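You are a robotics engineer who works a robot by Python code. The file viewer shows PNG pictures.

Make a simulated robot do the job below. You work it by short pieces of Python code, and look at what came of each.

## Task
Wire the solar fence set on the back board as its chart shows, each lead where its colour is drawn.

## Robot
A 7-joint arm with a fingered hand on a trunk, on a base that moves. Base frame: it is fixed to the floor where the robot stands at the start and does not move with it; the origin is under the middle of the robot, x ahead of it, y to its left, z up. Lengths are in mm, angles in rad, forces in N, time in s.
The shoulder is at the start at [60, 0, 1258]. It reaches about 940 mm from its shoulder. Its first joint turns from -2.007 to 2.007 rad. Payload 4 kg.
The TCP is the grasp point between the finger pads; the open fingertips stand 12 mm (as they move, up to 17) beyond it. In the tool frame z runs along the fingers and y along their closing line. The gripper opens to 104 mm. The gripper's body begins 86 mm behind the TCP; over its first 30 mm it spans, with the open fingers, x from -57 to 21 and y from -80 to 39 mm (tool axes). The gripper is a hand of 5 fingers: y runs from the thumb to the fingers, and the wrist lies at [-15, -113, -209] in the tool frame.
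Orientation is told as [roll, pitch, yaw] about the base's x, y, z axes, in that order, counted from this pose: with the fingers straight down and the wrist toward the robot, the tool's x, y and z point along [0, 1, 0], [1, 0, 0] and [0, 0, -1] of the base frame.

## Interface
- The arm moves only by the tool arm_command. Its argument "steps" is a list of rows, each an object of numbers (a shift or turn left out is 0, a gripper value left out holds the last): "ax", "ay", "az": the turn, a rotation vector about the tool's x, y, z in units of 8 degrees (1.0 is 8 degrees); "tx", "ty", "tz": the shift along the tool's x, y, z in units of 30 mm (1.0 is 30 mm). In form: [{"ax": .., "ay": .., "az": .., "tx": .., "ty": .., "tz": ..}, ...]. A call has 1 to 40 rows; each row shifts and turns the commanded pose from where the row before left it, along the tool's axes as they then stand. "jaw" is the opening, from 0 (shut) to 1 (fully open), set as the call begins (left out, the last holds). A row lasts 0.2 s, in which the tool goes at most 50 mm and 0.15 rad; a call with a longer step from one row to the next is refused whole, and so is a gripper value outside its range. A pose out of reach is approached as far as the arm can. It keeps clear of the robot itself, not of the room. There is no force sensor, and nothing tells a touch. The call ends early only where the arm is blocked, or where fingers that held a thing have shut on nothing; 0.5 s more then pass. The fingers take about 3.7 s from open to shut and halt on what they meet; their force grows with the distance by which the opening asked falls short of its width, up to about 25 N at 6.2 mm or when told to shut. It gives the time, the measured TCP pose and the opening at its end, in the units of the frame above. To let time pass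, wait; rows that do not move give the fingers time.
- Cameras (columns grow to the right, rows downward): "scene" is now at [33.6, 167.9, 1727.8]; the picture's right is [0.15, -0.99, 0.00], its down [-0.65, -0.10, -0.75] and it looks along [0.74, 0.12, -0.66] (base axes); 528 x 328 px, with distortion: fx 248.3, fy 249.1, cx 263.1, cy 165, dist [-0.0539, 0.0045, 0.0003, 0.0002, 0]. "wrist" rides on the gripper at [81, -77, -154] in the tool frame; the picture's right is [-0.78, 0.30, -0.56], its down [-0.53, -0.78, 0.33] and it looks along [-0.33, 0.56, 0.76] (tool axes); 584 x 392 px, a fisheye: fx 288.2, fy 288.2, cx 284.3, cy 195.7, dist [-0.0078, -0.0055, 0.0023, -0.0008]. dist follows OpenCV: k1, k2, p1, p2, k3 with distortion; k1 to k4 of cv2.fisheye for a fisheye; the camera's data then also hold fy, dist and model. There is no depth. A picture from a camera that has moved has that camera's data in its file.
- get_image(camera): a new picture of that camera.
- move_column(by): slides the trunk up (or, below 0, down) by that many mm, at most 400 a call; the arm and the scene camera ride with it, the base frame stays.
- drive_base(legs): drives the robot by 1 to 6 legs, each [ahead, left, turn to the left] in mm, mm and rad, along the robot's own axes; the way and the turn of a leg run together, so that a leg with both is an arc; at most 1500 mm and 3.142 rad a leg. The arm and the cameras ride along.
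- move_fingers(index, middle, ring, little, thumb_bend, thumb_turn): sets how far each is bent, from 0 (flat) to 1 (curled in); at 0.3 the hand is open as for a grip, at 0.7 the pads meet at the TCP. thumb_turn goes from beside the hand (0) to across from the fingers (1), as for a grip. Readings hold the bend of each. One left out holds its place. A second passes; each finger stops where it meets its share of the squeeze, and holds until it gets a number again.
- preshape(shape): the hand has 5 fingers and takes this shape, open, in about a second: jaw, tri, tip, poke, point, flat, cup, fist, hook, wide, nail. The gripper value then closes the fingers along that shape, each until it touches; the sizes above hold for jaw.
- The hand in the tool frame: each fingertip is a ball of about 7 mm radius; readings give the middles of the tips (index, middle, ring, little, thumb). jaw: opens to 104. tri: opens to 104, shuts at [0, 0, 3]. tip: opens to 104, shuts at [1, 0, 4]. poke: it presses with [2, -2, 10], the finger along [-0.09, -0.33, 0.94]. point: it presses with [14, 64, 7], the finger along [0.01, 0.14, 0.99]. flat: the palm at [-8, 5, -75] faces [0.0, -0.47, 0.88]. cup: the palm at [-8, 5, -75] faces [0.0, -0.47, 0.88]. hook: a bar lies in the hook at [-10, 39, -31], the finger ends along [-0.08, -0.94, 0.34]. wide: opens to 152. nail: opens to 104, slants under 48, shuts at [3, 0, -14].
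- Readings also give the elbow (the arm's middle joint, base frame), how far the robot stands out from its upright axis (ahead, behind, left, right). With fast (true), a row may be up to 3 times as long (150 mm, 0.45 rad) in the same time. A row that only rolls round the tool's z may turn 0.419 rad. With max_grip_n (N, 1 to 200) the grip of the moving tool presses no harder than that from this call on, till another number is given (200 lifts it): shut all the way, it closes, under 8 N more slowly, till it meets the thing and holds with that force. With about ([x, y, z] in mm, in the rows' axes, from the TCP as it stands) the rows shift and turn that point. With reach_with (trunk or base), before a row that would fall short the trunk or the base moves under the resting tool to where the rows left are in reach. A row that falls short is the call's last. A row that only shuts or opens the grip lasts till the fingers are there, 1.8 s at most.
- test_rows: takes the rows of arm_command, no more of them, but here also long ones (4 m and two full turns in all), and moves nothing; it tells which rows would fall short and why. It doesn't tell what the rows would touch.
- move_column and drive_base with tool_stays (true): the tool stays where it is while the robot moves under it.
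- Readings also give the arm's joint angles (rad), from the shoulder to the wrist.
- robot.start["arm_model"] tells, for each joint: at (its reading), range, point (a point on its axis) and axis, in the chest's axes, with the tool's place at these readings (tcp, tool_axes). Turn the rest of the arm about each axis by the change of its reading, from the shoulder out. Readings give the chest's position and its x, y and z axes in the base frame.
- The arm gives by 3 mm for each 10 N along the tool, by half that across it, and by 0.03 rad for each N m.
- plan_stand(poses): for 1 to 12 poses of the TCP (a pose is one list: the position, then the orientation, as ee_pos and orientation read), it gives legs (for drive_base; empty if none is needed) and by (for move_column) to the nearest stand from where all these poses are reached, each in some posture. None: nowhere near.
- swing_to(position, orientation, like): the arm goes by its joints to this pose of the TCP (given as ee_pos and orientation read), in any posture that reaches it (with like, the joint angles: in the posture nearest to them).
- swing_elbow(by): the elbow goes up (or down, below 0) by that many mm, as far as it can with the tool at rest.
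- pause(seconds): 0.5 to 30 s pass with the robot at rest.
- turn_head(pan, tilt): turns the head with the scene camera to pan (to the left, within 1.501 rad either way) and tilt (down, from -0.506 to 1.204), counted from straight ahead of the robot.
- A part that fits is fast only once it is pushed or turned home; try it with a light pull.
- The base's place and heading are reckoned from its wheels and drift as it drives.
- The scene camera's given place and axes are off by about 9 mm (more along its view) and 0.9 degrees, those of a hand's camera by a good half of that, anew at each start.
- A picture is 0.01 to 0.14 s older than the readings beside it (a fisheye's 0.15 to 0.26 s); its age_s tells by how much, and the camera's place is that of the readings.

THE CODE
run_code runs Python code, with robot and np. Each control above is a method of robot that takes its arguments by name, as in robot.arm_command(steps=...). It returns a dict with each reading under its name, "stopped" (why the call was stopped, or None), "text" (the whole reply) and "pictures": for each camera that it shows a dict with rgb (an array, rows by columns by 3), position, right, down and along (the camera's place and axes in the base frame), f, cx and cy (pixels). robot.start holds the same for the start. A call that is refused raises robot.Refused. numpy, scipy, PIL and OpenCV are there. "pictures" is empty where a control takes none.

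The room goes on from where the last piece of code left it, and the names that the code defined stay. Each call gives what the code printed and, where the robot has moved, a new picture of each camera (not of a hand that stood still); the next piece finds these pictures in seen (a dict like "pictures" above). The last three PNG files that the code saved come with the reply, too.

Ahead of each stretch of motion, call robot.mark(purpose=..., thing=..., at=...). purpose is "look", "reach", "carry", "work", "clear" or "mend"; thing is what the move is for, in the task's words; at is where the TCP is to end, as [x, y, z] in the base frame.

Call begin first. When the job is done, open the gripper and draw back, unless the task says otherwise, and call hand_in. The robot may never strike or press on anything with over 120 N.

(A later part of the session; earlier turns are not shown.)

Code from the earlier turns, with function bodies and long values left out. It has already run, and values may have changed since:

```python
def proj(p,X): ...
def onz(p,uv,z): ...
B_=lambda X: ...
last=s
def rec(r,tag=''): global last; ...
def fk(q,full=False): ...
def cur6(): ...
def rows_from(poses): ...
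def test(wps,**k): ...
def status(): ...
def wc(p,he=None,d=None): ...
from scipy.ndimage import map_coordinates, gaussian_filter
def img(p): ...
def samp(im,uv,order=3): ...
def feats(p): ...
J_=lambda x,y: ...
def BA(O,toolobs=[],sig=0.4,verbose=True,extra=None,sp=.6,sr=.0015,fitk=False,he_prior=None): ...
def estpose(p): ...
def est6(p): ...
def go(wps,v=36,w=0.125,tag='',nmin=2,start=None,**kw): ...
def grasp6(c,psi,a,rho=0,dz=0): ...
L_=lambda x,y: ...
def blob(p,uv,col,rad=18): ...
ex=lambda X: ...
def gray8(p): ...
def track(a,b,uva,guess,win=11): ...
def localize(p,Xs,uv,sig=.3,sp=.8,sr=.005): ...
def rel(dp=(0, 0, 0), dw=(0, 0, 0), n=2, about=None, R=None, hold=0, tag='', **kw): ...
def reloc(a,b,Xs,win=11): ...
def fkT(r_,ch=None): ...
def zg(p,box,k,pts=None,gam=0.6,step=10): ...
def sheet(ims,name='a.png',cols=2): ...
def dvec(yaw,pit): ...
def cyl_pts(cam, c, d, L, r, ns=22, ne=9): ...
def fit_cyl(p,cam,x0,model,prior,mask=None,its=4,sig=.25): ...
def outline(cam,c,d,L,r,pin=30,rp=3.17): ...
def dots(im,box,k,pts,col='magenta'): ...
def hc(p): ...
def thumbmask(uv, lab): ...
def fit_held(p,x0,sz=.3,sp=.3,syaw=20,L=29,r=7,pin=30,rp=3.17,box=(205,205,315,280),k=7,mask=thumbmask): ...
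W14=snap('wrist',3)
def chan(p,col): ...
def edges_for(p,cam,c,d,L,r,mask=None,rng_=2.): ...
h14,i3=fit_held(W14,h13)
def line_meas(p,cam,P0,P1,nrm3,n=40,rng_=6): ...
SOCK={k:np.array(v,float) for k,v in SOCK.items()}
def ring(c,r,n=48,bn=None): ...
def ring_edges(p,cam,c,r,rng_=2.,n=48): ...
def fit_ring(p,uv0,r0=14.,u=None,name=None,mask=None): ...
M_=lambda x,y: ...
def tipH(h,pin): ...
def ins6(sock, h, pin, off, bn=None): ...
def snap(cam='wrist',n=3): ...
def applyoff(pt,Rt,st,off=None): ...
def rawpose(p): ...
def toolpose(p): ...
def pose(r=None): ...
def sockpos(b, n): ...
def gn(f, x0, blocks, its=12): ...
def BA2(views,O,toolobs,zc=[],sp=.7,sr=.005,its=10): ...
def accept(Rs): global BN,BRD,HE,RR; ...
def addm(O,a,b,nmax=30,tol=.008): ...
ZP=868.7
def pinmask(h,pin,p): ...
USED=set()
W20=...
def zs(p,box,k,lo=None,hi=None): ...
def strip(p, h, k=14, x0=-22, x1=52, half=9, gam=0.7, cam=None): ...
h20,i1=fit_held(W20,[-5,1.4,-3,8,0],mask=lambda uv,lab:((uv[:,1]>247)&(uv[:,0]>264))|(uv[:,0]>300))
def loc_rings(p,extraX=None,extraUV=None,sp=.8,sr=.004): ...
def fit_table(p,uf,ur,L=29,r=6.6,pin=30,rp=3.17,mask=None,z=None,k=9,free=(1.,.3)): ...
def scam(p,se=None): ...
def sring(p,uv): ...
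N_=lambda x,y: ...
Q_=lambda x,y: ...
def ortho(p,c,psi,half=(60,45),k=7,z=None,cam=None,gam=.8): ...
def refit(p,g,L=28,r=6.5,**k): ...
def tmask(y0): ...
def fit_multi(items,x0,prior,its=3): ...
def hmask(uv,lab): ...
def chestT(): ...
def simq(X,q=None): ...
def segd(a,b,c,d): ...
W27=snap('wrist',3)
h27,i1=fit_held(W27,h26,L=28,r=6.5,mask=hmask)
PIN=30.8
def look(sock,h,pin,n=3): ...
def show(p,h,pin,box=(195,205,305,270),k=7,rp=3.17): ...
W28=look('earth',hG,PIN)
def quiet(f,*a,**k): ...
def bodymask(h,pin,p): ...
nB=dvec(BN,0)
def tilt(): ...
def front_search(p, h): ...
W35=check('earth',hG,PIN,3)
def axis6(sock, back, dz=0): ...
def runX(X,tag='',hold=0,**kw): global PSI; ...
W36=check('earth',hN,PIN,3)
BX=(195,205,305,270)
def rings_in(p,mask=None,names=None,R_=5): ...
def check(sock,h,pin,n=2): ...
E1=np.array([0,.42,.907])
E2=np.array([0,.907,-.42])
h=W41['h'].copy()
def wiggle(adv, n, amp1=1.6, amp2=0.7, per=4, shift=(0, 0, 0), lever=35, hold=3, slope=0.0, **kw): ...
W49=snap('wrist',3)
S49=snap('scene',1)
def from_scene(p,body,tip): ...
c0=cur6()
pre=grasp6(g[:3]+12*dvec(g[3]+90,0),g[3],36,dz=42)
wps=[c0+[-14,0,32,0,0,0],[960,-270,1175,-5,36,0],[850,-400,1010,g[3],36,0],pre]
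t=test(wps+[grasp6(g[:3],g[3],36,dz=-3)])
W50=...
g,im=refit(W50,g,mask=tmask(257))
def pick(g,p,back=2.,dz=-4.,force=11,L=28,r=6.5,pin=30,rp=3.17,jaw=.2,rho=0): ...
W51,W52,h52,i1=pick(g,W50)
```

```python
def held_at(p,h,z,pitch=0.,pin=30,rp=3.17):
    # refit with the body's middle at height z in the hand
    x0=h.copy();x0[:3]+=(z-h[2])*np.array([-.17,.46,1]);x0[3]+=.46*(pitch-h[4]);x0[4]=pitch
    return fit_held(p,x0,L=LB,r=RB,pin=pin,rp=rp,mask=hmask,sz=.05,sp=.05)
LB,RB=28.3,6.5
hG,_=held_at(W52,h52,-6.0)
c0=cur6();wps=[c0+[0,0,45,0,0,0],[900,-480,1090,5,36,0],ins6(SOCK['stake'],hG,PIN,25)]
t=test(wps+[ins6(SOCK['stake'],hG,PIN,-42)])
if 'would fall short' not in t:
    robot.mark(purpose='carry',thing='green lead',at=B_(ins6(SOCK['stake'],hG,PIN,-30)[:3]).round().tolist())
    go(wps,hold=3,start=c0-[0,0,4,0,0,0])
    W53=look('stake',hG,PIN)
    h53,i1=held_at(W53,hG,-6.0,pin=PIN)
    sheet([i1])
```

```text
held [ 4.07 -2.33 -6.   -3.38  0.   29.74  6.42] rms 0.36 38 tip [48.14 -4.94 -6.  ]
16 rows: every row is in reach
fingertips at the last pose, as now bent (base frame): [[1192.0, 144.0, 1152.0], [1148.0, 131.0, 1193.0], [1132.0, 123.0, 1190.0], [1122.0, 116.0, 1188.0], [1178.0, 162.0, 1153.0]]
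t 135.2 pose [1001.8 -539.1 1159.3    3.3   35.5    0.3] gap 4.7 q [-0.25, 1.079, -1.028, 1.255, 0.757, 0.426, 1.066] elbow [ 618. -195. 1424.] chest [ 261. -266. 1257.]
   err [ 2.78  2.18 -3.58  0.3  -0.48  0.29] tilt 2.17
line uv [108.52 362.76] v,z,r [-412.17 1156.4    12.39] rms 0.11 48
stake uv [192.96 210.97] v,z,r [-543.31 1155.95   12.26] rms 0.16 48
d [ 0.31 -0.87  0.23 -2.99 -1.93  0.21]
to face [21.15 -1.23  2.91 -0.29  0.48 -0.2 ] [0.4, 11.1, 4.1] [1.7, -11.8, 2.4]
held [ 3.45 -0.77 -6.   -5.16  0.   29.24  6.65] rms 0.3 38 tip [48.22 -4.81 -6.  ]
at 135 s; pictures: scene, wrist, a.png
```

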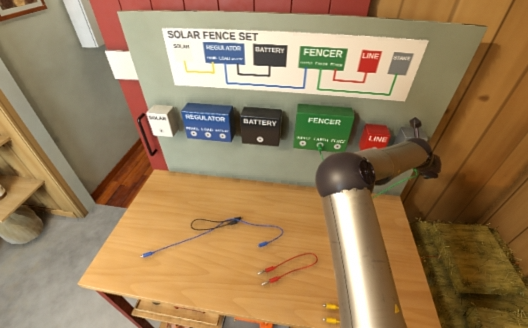

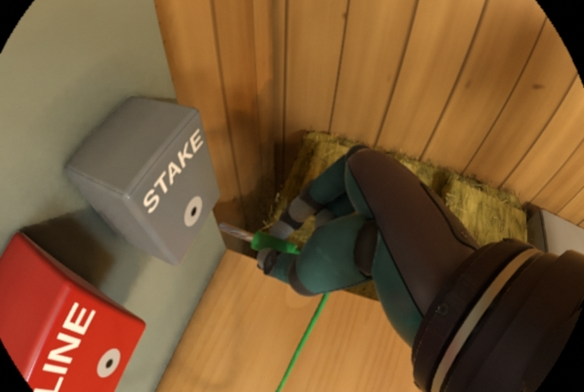

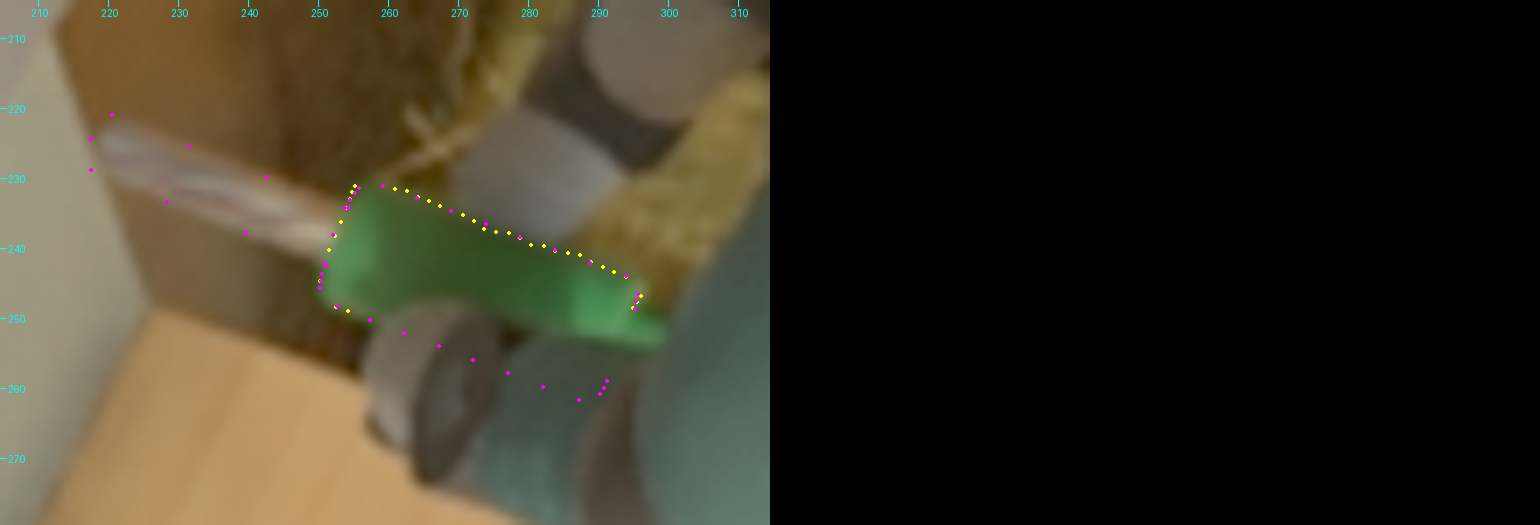

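```python
hG,_=held_at(W53,h53,-6.3,1.5,pin=PIN);hG[5]=28.6
robot.mark(purpose='work',thing='green lead into STAKE',at=B_(ins6(SOCK['stake'],hG,30,-30)[:3]).round().tolist())
def touch(sock,h,pin,p,deep=2.5,rp=3.17):
    quiet(go,[ins6(SOCK[sock],h,pin,10),ins6(SOCK[sock],h,pin,3.5)],v=9,start=est6(p),hold=3)
    a=check(sock,h,pin,3)
    quiet(go,[ins6(SOCK[sock],h,pin,1.5),ins6(SOCK[sock],h,pin,-deep)],v=3,start=est6(a),hold=3)
    b=check(sock,h,pin,3);u=proj(hc(a),tipH(h,pin)).round().astype(int);bx=(u[0]-18,u[1]-17,u[0]+20,u[1]+17)
    sheet([show(a,h,pin,box=BX,rp=rp),show(b,h,pin,box=BX,rp=rp),zs(a,bx,15),zs(b,bx,15)]);return a,b
W54,W55=touch('stake',hG,PIN,W53)
```

```text
held [ 3.45 -0.9  -6.3  -4.49  1.5  29.45  6.66] rms 0.29 38 tip [48.25 -4.42 -5.12]
t 136.7 to face [ 4.74  0.61  0.57 -0.13  0.01 -0.04] slip 0.34 dy,dyaw [ 0.21 -0.88] depth -4.41 tilt 2.17 4.7 [0.4, 11.1, 4.1] [1.7, -11.8, 2.4]
      in-picture offset -0.14
t 138.4 to face [-0.82 -0.41  0.04 -0.03  0.17 -0.08] slip -0.58 dy,dyaw [0.2  0.05] depth 0.24 tilt 1.58 6.2 [0.7, 12.7, 4.5] [1.7, -11.8, 2.4]
      in-picture offset 0.62
at 138 s; pictures: scene, wrist, a.png
```

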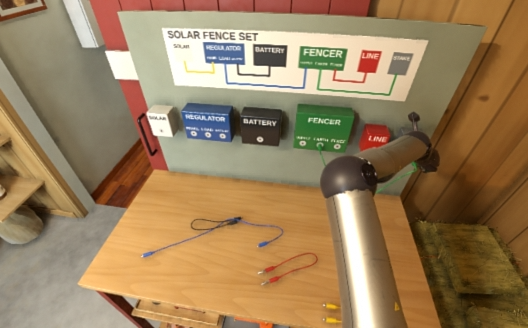

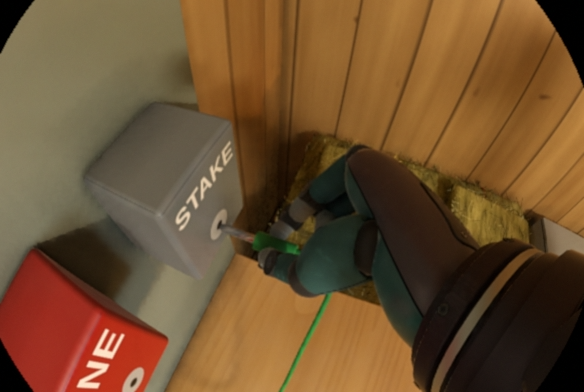

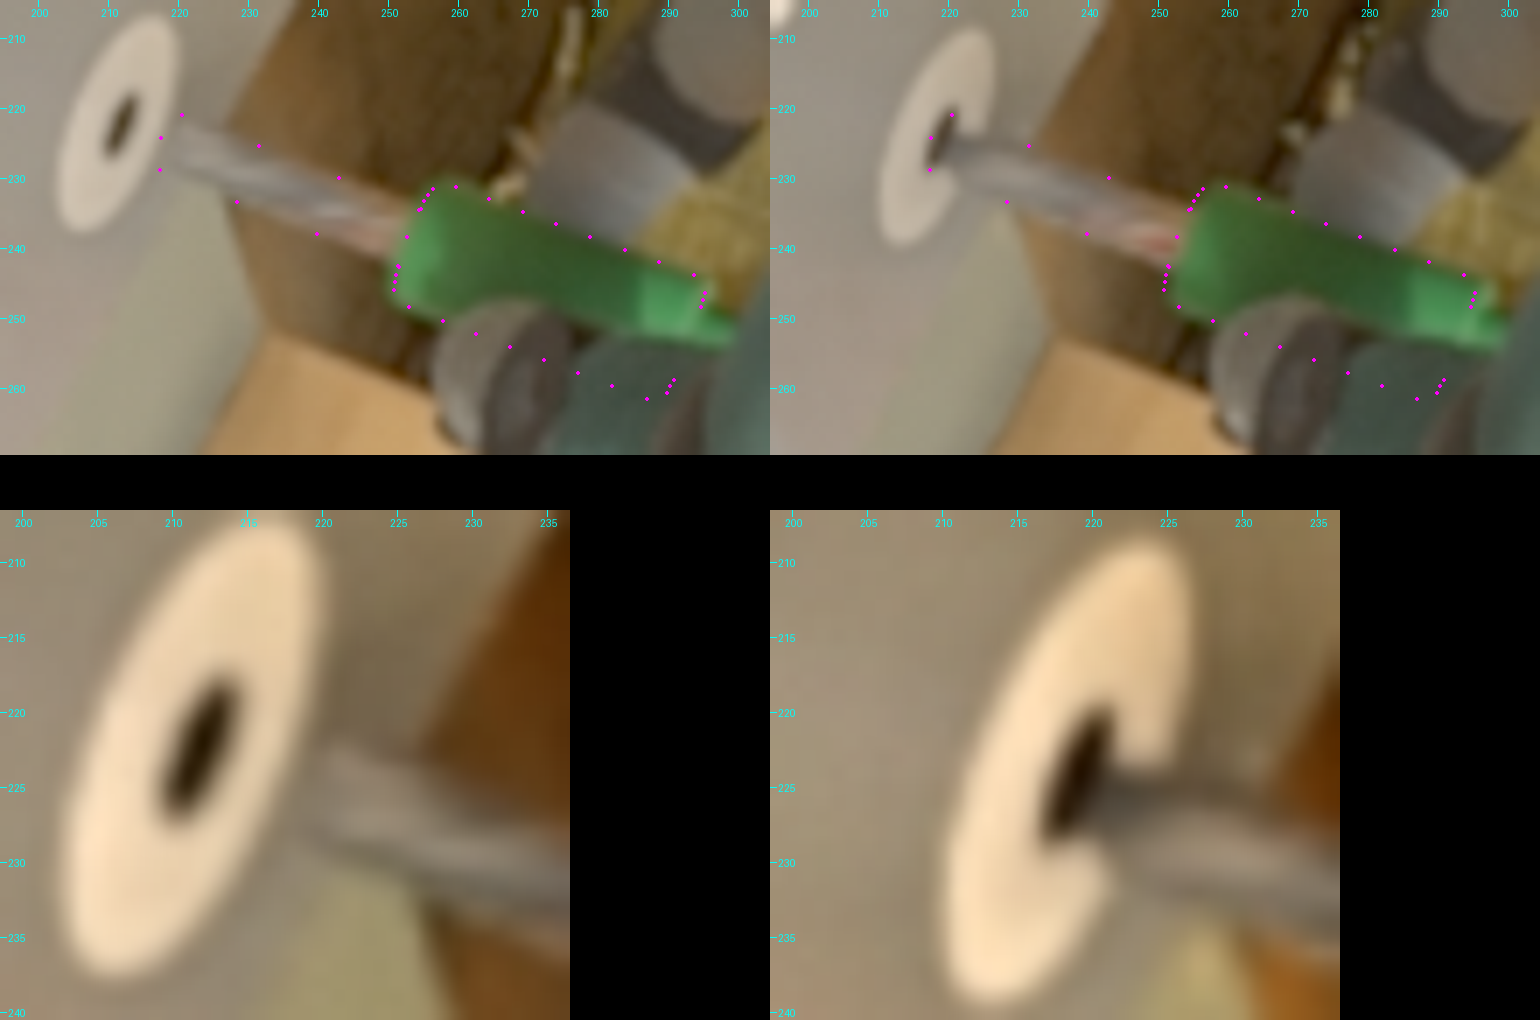

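```python
def path(offs,hold=3,**kw):
    R=pose()[1];ps=[(np.zeros(3),R)]+[(np.array(o,float),R) for o in offs]
    return rec(robot.arm_command(steps=rows_from(ps)+[{'tx':0.0}]*hold,**kw))
def view2(ps,h,pin,rp=3.17):
    u=proj(hc(ps[0]),tipH(h,pin)).round().astype(int);bx=(u[0]-14,u[1]-17,u[0]+30,u[1]+17)
    sheet([show(a,h,pin,box=BX,rp=rp) for a in ps]+[zs(a,bx,15) for a in ps],cols=len(ps))
o=E1*2.6-E2*.6
path([-nB*2+o*.2,-nB*2+o,o-nB*.5,o+nB*.7])
hG,_=held_at(W54,hG,-7.3,-.5,pin=PIN);hG[5]=28.3;PIN=30.3
W56=check('stake',hG,PIN,3);view2([W55,W56],hG,PIN)
```

```text
held [ 3.67 -1.15 -7.3  -6.43 -0.5  29.29  6.81] rms 0.28 37 tip [48.33 -6.19 -7.69]
t 139.9 to face [-0.65 -0.29 -1.34  1.9   2.21 -0.14] slip -0.34 dy,dyaw [0.13 1.88] depth 0.31 tilt 1.5 5.7 [1.4, 11.4, 3.5] [1.7, -11.8, 2.4]
      in-picture offset -0.2
at 140 s; pictures: scene, wrist, a.png
```

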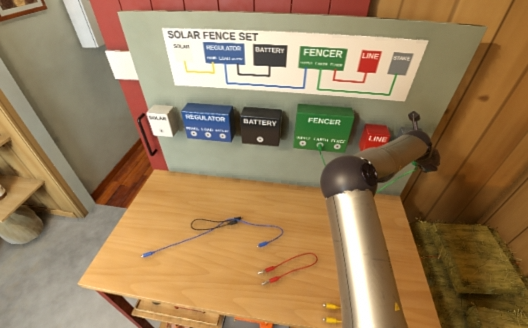

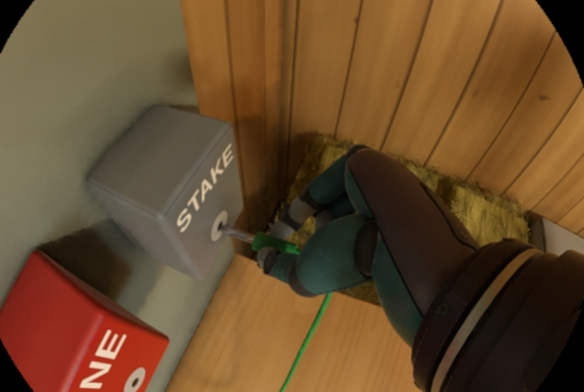

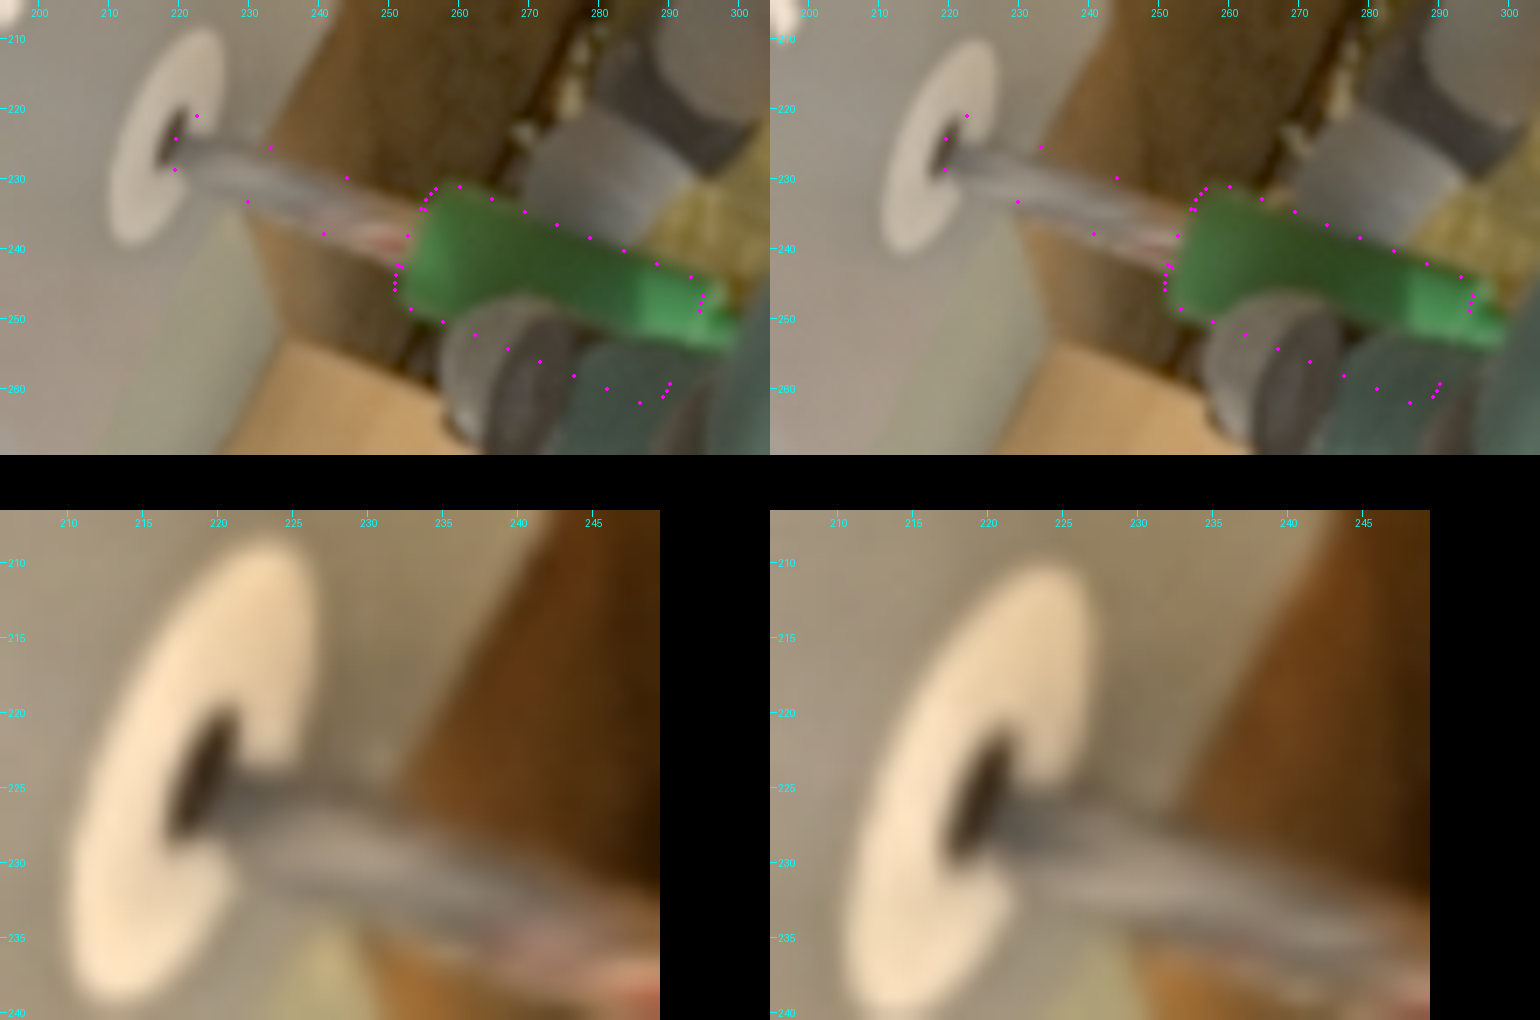

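```python
path([-nB*2.5,-nB*5])
W57=check('stake',hG,PIN,4);view2([W54,W57],hG,PIN)
```

```text
t 141.0 to face [ 2.14 -2.   -2.12  1.76  1.99 -0.05] slip 0.81 dy,dyaw [ 0.12 -4.13] depth -1.32 tilt 2.3 5.9 [1.1, 11.8, 4.4] [3.0, -11.4, 4.3]
      in-picture offset 1.14
at 141 s; pictures: scene, wrist, a.png
```

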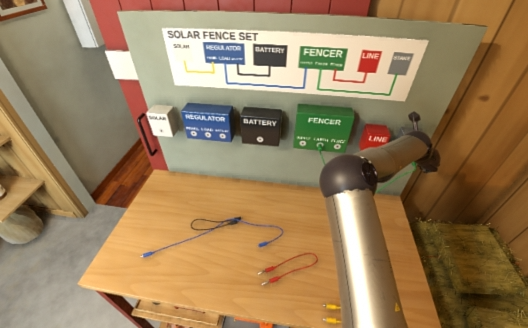

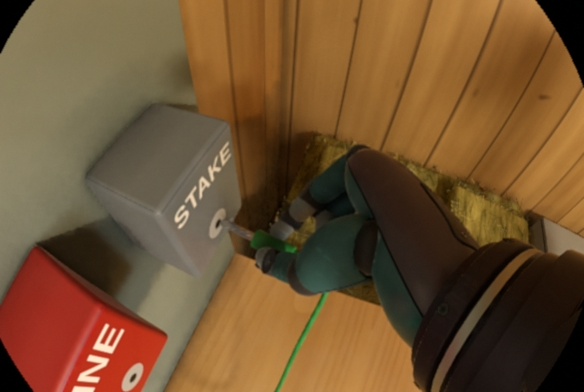

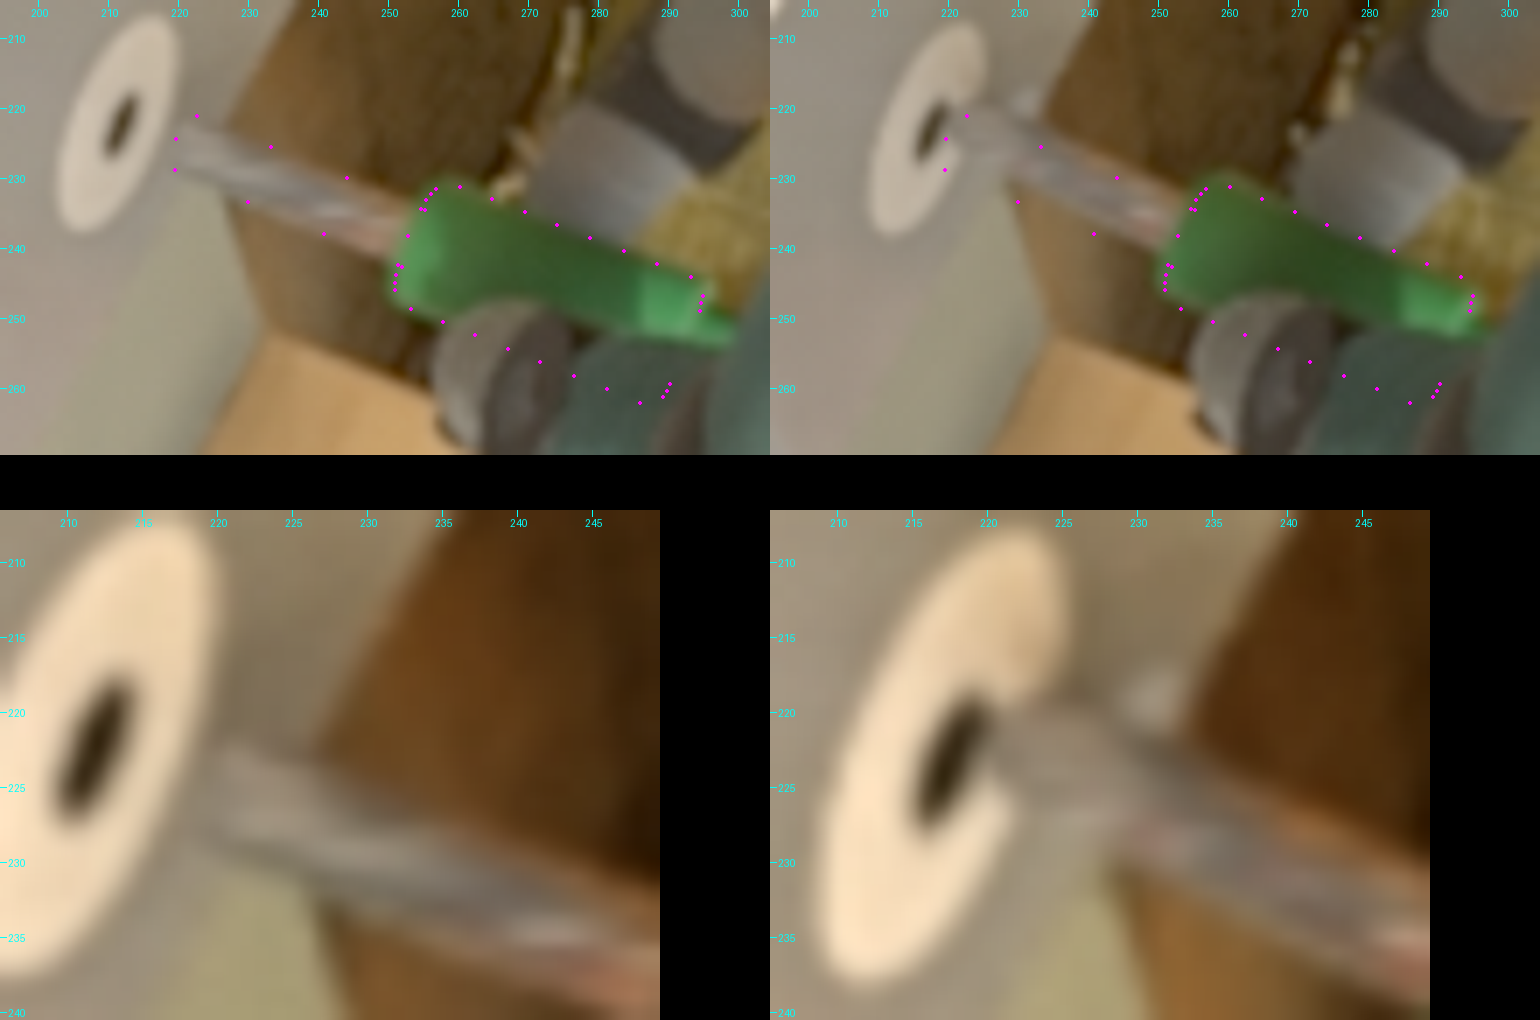

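```python
def prof(p,h,ys,x0,x1,top=0.,ch=None):
    c=hc(p);d=dvec(h[3],h[4]);w=c['position']-h[:3];e1=w-(w@d)*d;e1/=np.linalg.norm(e1);e2=np.cross(d,e1)
    xs=np.arange(x0,x1,.05);im=chan(p,ch)[195:280,195:320]
    return xs,np.mean([samp(im,proj(c,h[:3]+xs[:,None]*d+y*e2+top*np.sqrt(max(0,6.5**2-y*y))*e1)-195) for y in ys],0)
def edge_x(p,h,ys,x0,x1,top=0.,ch=None):
    xs,v=prof(p,h,ys,x0,x1,top,ch);g_=np.linalg.norm(np.gradient(gaussian_filter(v,(3,0)),axis=0),axis=1);w=np.maximum(g_-.6*g_.max(),0);return round(float((w*xs).sum()/w.sum()),2),round(float(g_.max()*20))
ims=[]
for nm,p,h0 in(('W14',W14,h14),('W20',W20,h20),('W27',W27,h27),('W28',W28,h27),('W52',W52,h52),('W54',W54,hG),('W55',W55,W55['h']),('W57',W57,W57['h'])):
    h_,_=quiet(held_at,p,h0,-7.3,0.)
    print(nm,h_.round(1),'front',edge_x(p,h_,(4,4.5,5,-4,-4.5,-5),11.5,17,1),edge_x(p,h_,(-1,0,1),11.5,17,1),'rear',edge_x(p,h_,(4.5,5),-17,-11.5,-1),'tip',edge_x(p,h_,(-.5,0,.5),42,46.5))
    ims.append(strip(p,h_,k=11))
sheet(ims)
```

```text
W14 [ 1.5 -1.1 -7.3  1.2 -0.  29.2  6.5] front (14.77, 65) (14.78, 62) rear (-14.65, 51) tip (45.3, 78)
W20 [-3.1 -1.3 -7.3  9.5  0.  28.3  6.5] front (13.87, 10) (13.83, 69) rear (-15.94, 14) tip (45.35, 70)
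W27 [ 2.9 -0.5 -7.3 -0.8  0.  29.   6.4] front (14.61, 82) (14.53, 72) rear (-14.45, 49) tip (45.46, 30)
W28 [ 3.1 -0.  -7.3 -1.1  0.  28.8  6.4] front (14.49, 74) (14.49, 45) rear (-14.34, 46) tip (45.43, 47)
W52 [ 4.3 -2.9 -7.3 -3.4  0.  29.9  6.5] front (15.05, 26) (14.79, 27) rear (-15.58, 33) tip (44.72, 37)
W54 [ 3.7 -1.2 -7.3 -6.1  0.  29.4  6.8] front (14.86, 28) (14.68, 31) rear (-14.86, 48) tip (45.97, 54)
W55 [ 2.5 -1.2 -7.3 -5.   0.  29.8  6.6] front (14.85, 19) (14.46, 35) rear (-15.11, 41) tip (46.03, 50)
W57 [  3.9  -1.1  -7.3 -10.2   0.   29.9   6.6] front (15.07, 20) (14.43, 38) rear (-14.86, 43) tip (45.55, 32)
at 141 s; pictures: a.png
```

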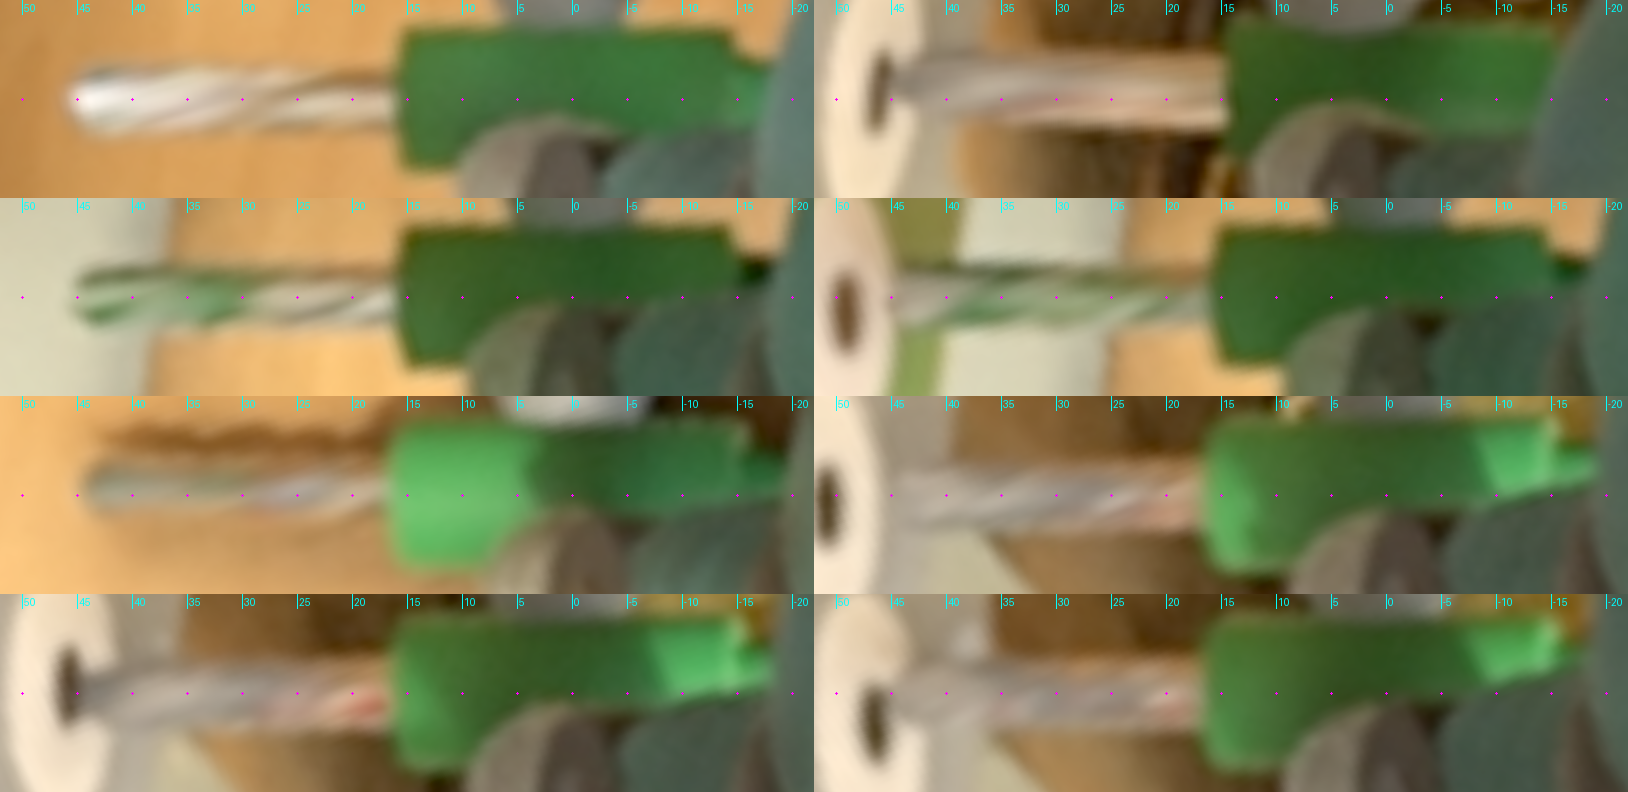

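```python
def pin_refine(p,h,pin,rp=3.17,xmax=None):
    c=hc(p);d=dvec(h[3],h[4]);w=c['position']-h[:3];e1=w-(w@d)*d;e1/=np.linalg.norm(e1);e2=np.cross(d,e1)
    xs=np.arange(h[5]/2+3,h[5]/2+(pin-3 if xmax is None else xmax),.7);ys=np.arange(-7,7.01,.1)
    P=h[:3]+xs[:,None,None]*d+ys[None,:,None]*e2;uv=proj(c,P.reshape(-1,3)).reshape(len(xs),len(ys),2)
    v=samp(np.log(img(p)[195:280,195:320]+15),uv-195);g_=np.linalg.norm(np.gradient(v,axis=1),axis=2);g_/=g_.max(1,keepdims=True)+.01
    angs=np.arange(-3,3.01,.1);sc=[]
    for a in angs:
        o=np.radians(a)*xs;sc.append(sum(np.interp(o[i]+s_*rp,ys,g_[i]) for i in range(len(xs)) for s_ in(-1,1))/len(xs))
    a=angs[int(np.argmax(sc))];h=h.copy();h[3]+=a/e2[1];print('pin angle',round(a,2),'score',round(max(sc),2));return h
def touch(sock,h,pin,p,deep=2.5,rp=3.17,first=10,off=3.5):
    quiet(go,([ins6(SOCK[sock],h,pin,first)] if first else [])+[ins6(SOCK[sock],h,pin,off)],v=9,w=.05,start=est6(p),hold=3)
    a=check(sock,h,pin,3);h2=a['h'].copy();h2[5]=h[5];h2[2]=h[2];h2[4]=h[4]
    if pin>20: h2=pin_refine(a,h2,pin,rp)
    print('tip',tipH(h,pin),'->',tipH(h2,pin));h=h2
    quiet(go,[ins6(SOCK[sock],h,pin,2.5),ins6(SOCK[sock],h,pin,-deep)],v=2.5,start=est6(a),hold=3)
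    b=check(sock,h,pin,3);view2([a,b],h,pin,rp);return a,b,h
hG,_=held_at(W57,W57['h'],-7.3,-.4);hG[5]=28.6;PIN=30.7;hG=pin_refine(W57,hG,PIN)
W58,W59,hG=touch('stake',hG,PIN,W57,first=0,off=3)
```

```text
held [  3.87  -1.09  -7.3  -10.42  -0.4   29.91   6.61] rms 0.29 36 tip [47.29 -9.07 -7.61]
pin angle -0.1 score 1.14
t 142.5 to face [ 3.43  0.91  0.6   0.42 -0.02 -0.01] slip -0.1 dy,dyaw [-0.01  4.25] depth -3.53 tilt 2.11 7.8 [1.1, 11.8, 4.4] [2.0, -11.4, 2.9]
      in-picture offset -0.64
pin angle 0.6 score 1.09
tip [48.14  -9.143 -7.612] -> [47.728 -6.361 -7.612]
t 144.2 to face [-3.03 -0.68 -0.29 -0.08  0.15  0.07] slip 0.6 dy,dyaw [-0.03  0.25] depth 3.62 tilt 2.17 7.8 [1.1, 11.8, 4.4] [2.0, -11.4, 2.9]
      in-picture offset 0.52
at 144 s; pictures: scene, wrist, a.png
```

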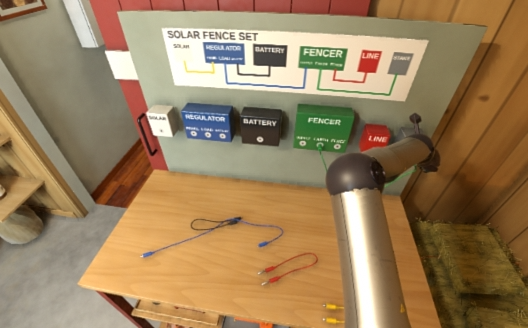

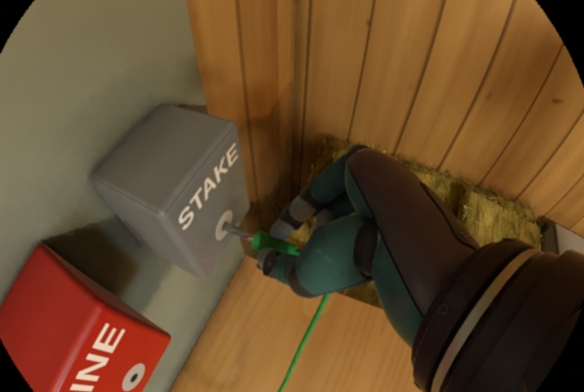

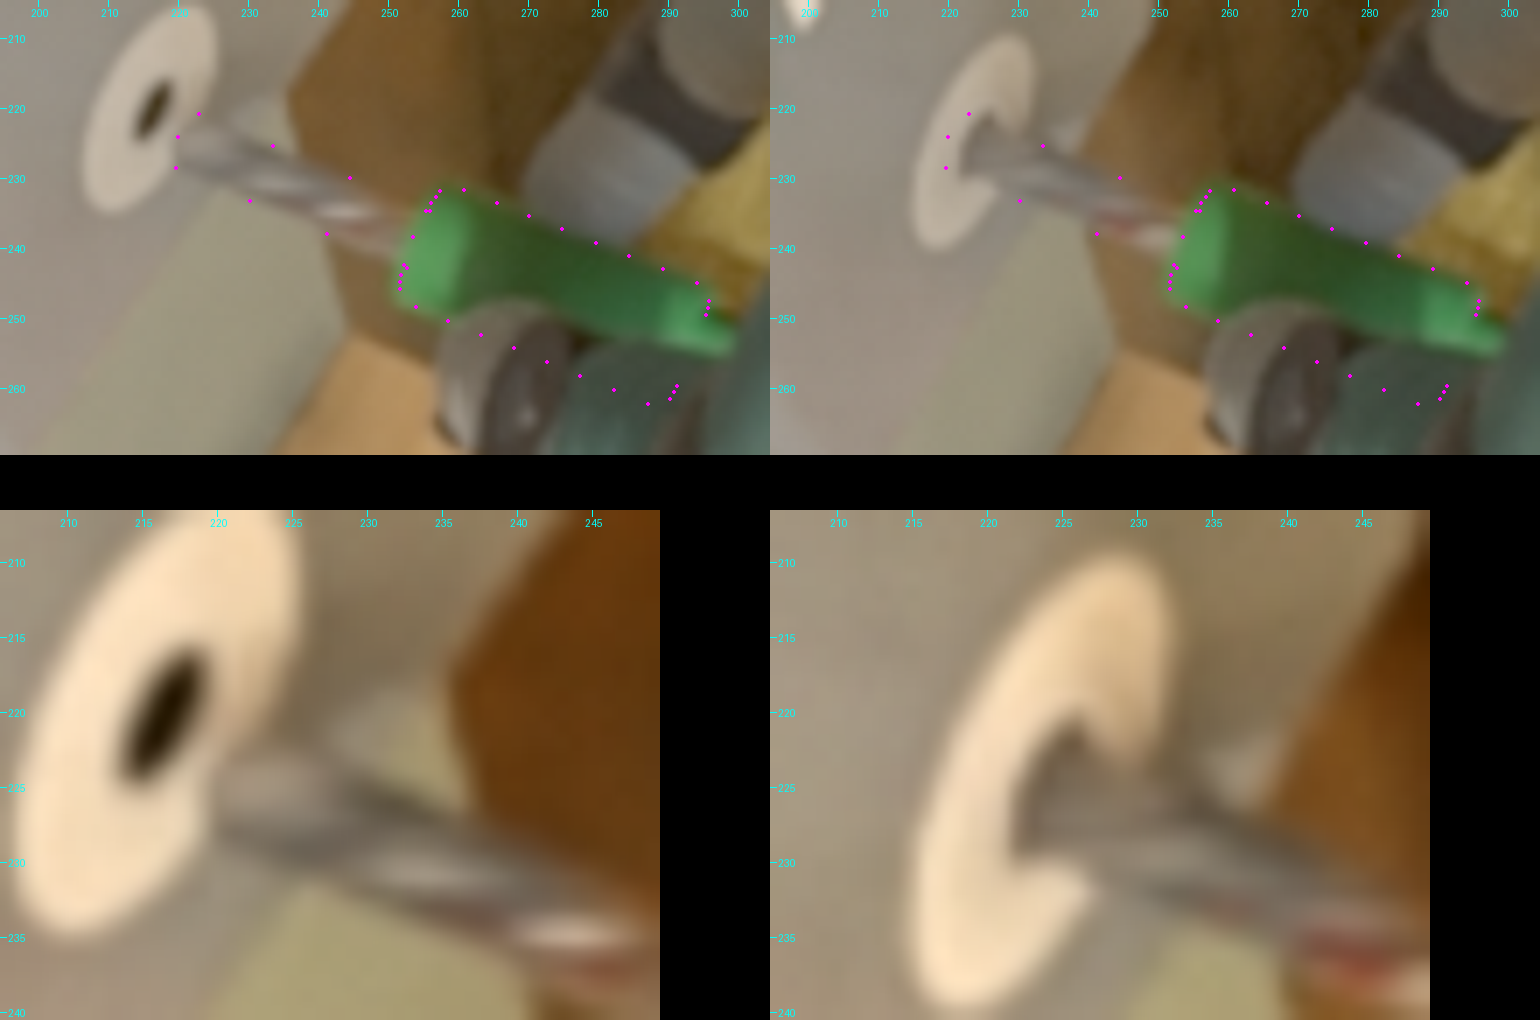

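```python
def feed(sock,h,pin,p,steps,t0=None,lim=1.3,rp=3.17,**kw):
    t0=T0 if t0 is None else t0;ims=[]
    for adv,sl in steps:
        wiggle(adv,8,amp1=1.5,amp2=.7,shift=-E2*np.clip(p['lat'],-1,1)*.7,slope=sl,hold=2,**kw);p=check(sock,h,pin);ims.append(show(p,h,pin,box=BX,rp=rp))
        if t0-tilt()>lim: break
    sheet(ims);return p
T0=2.2
W60=feed('stake',hG,PIN,W59,[(8,1.2),(8,.6),(8,.6)],max_grip_n=14)
```

```text
t 146.8 to face [-9.95  0.18 -1.94 -0.17 -0.1   0.01] slip 0.22 dy,dyaw [-0.09  1.11] depth 10.17 tilt 1.67 6.1 [3.4, 11.1, 4.0] [3.1, -10.0, 3.0]
      in-picture offset -1.16
t 149.0 to face [-16.1    0.04  -2.62   0.21   0.2   -0.17] slip 1.23 dy,dyaw [0.29 1.47] depth 17.34 tilt 1.28 6.8 [3.9, 9.4, 3.6] [3.1, -10.8, 3.3]
      in-picture offset -0.96
t 151.5 to face [-28.73  -1.19  -8.6   -0.09  -0.59   0.24] slip -8.43 dy,dyaw [2.31 1.94] depth 20.31 tilt 1.92 4.3 [2.2, 6.4, 2.3] [3.0, -5.7, 2.1]
      in-picture offset -0.45
at 151 s; pictures: scene, wrist, a.png
```

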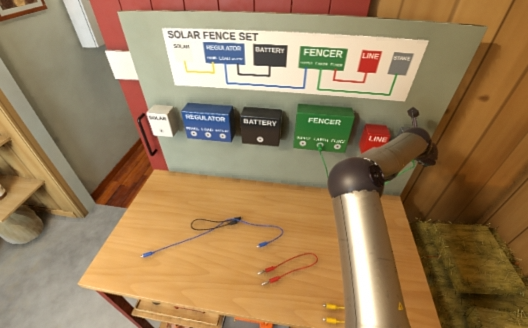

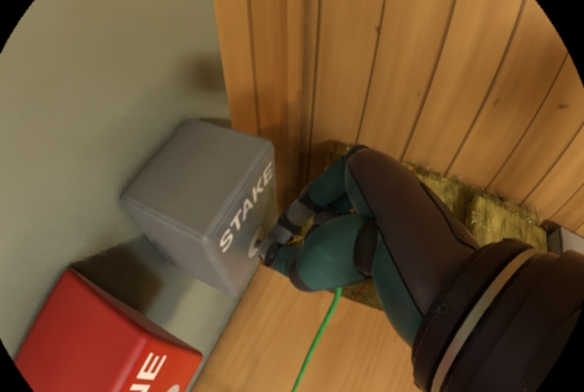

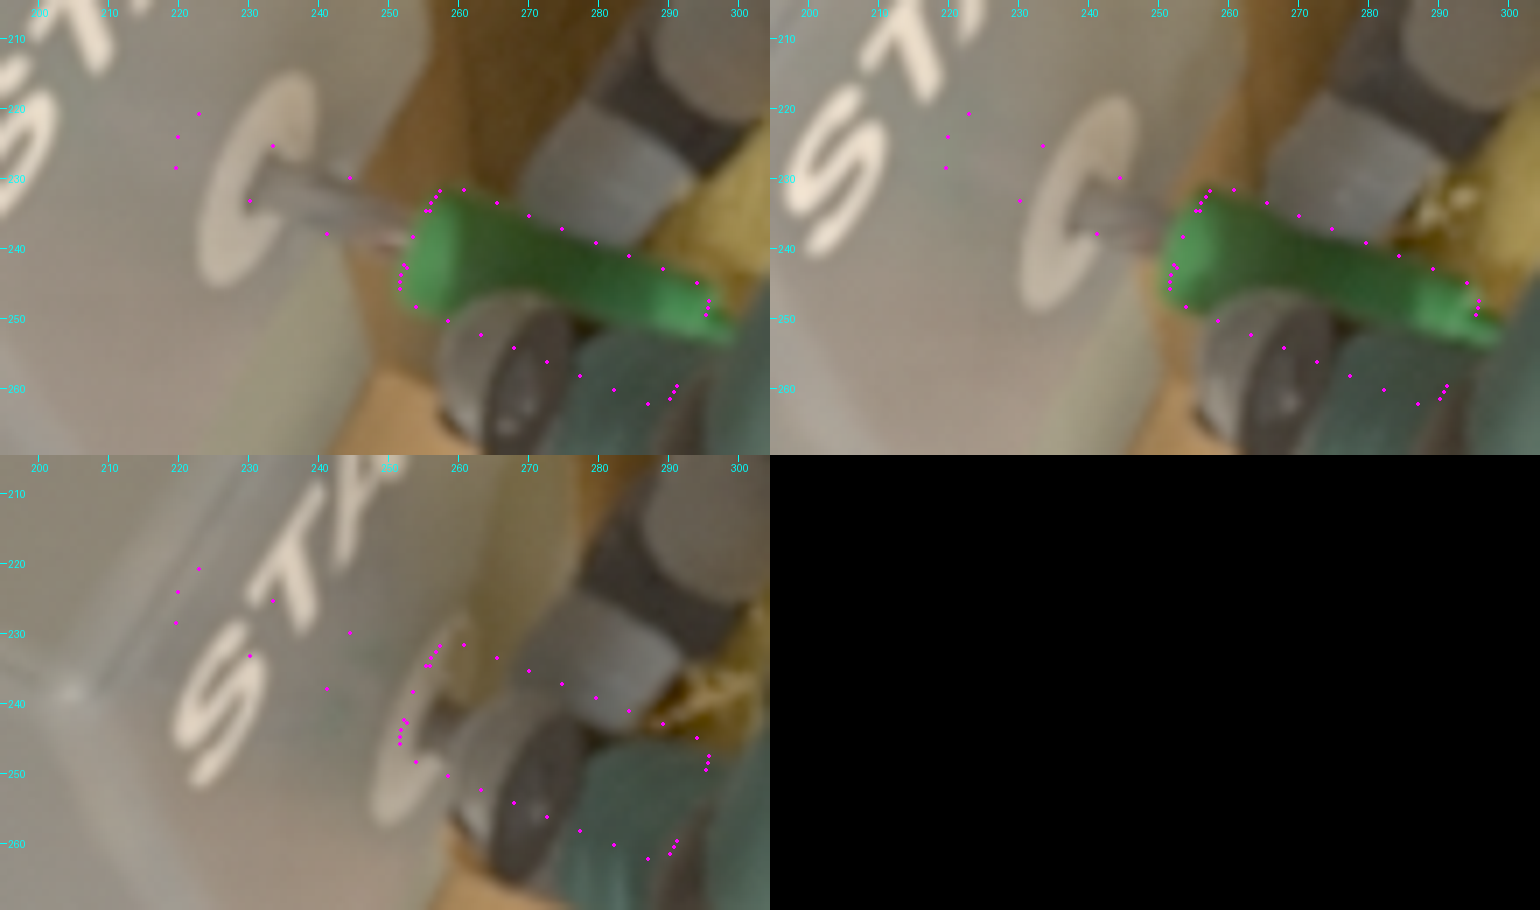

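```python
robot.mark(purpose='mend',thing='green lead in STAKE',at=B_([1040,-544,1160]).round().tolist())
quiet(rel,[0,0,1.0],n=1,hold=2,jaw=0.2)
e=cur6();w=axis6('stake',30.5-17.5+14+3,dz=1.0);print(w-e)
quiet(go,[w],v=6,w=.05,hold=3)
hN=np.array([5.5,0.3,-3.7,0,0,28.6,6.5])
W61=check('stake',hN,PIN,3);view2([W61],hN,PIN)
for p,z in((W35,-5.5),(W36,-3.4),(W49,-8)):
    x,_=quiet(fit_held,p,np.r_[p['h'][:2] if 'h' in p else [1.5,-1],z,0,0],L=28.5,r=6.5,mask=lambda uv,lab:(uv[:,0]+.5*(uv[:,1]-250)>300),sz=.05);print(z,x)
```

```text
[-10.792  -2.304  -6.22   -6.779  -0.555   0.   ]
t 154.3 to face [-19.08   0.55  -2.16   0.05  -0.11   0.08] slip 2.96 dy,dyaw [ 2.17 -0.51] depth 22.04 tilt 2.3 23.7 [-0.1, 18.0, 4.3] [-0.3, -18.7, 2.5]
      in-picture offset 0.62
-5.5 [-2.733  0.11  -5.5   -1.82   0.064 28.504  6.343]
-3.4 [ 7.556 -0.147 -3.4   -0.906  0.022 28.787  6.432]
-8 [ 2.091 -3.434 -7.999  1.463  0.009 28.687  6.504]
at 154 s; pictures: scene, wrist, a.png
```

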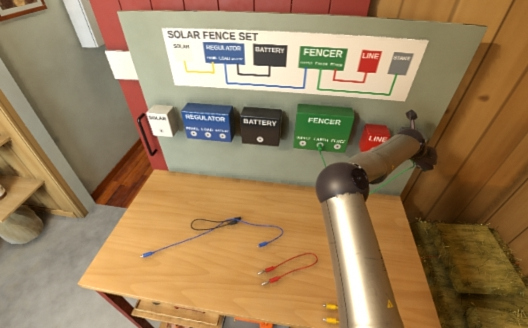

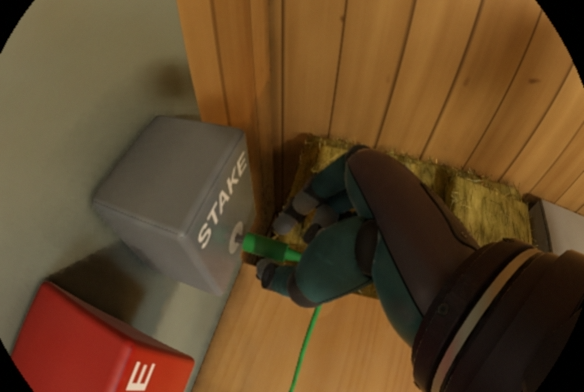

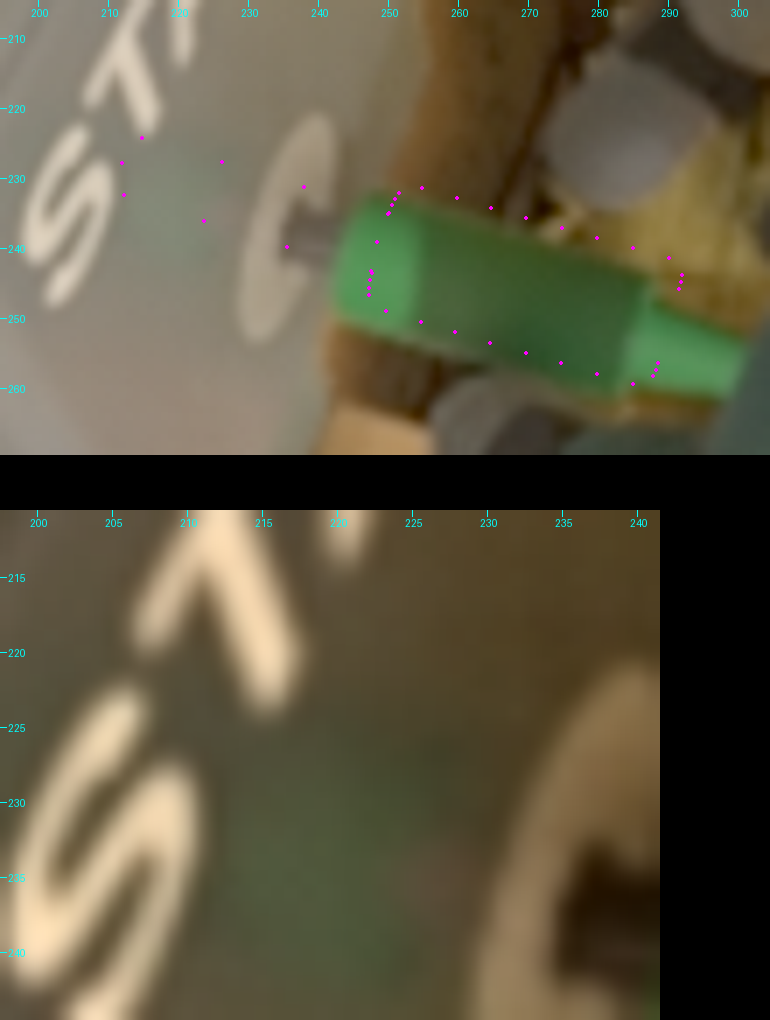

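```python
robot.mark(purpose='work',thing='green lead into STAKE',at=B_([1052,-544,1160]).round().tolist())
quiet(rel,[1.5,.9,-3.9],n=2,hold=1)
quiet(rel,[0,0,0],n=1,hold=1,jaw=0.0,max_grip_n=18)
hN=np.array([7,0.,-2.5,0,0,28.6,6.5])
W62=check('stake',hN,PIN,3)
wiggle(9,8,amp1=1.0,amp2=.5,shift=[0,.8,0],hold=2);W63=check('stake',hN,PIN,3)
sheet([show(p,hN,PIN,box=BX) for p in (W62,W63)])
```

```text
t 157.9 to face [-20.9   -0.69   1.76   0.02  -0.16   0.01] slip 2.78 dy,dyaw [-1.88  1.73] depth 23.68 tilt 2.8 7.8 [1.2, 9.4, 2.8] [-0.4, -10.8, 2.2]
      in-picture offset -0.38
t 160.1 to face [-24.94  -0.59   2.29   0.17   0.31  -0.17] slip -0.94 dy,dyaw [-2.21  0.88] depth 24.0 tilt 1.06 7.1 [0.8, 6.3, 2.5] [-1.6, -10.0, 2.3]
      in-picture offset -0.57
at 160 s; pictures: scene, wrist, a.png
```

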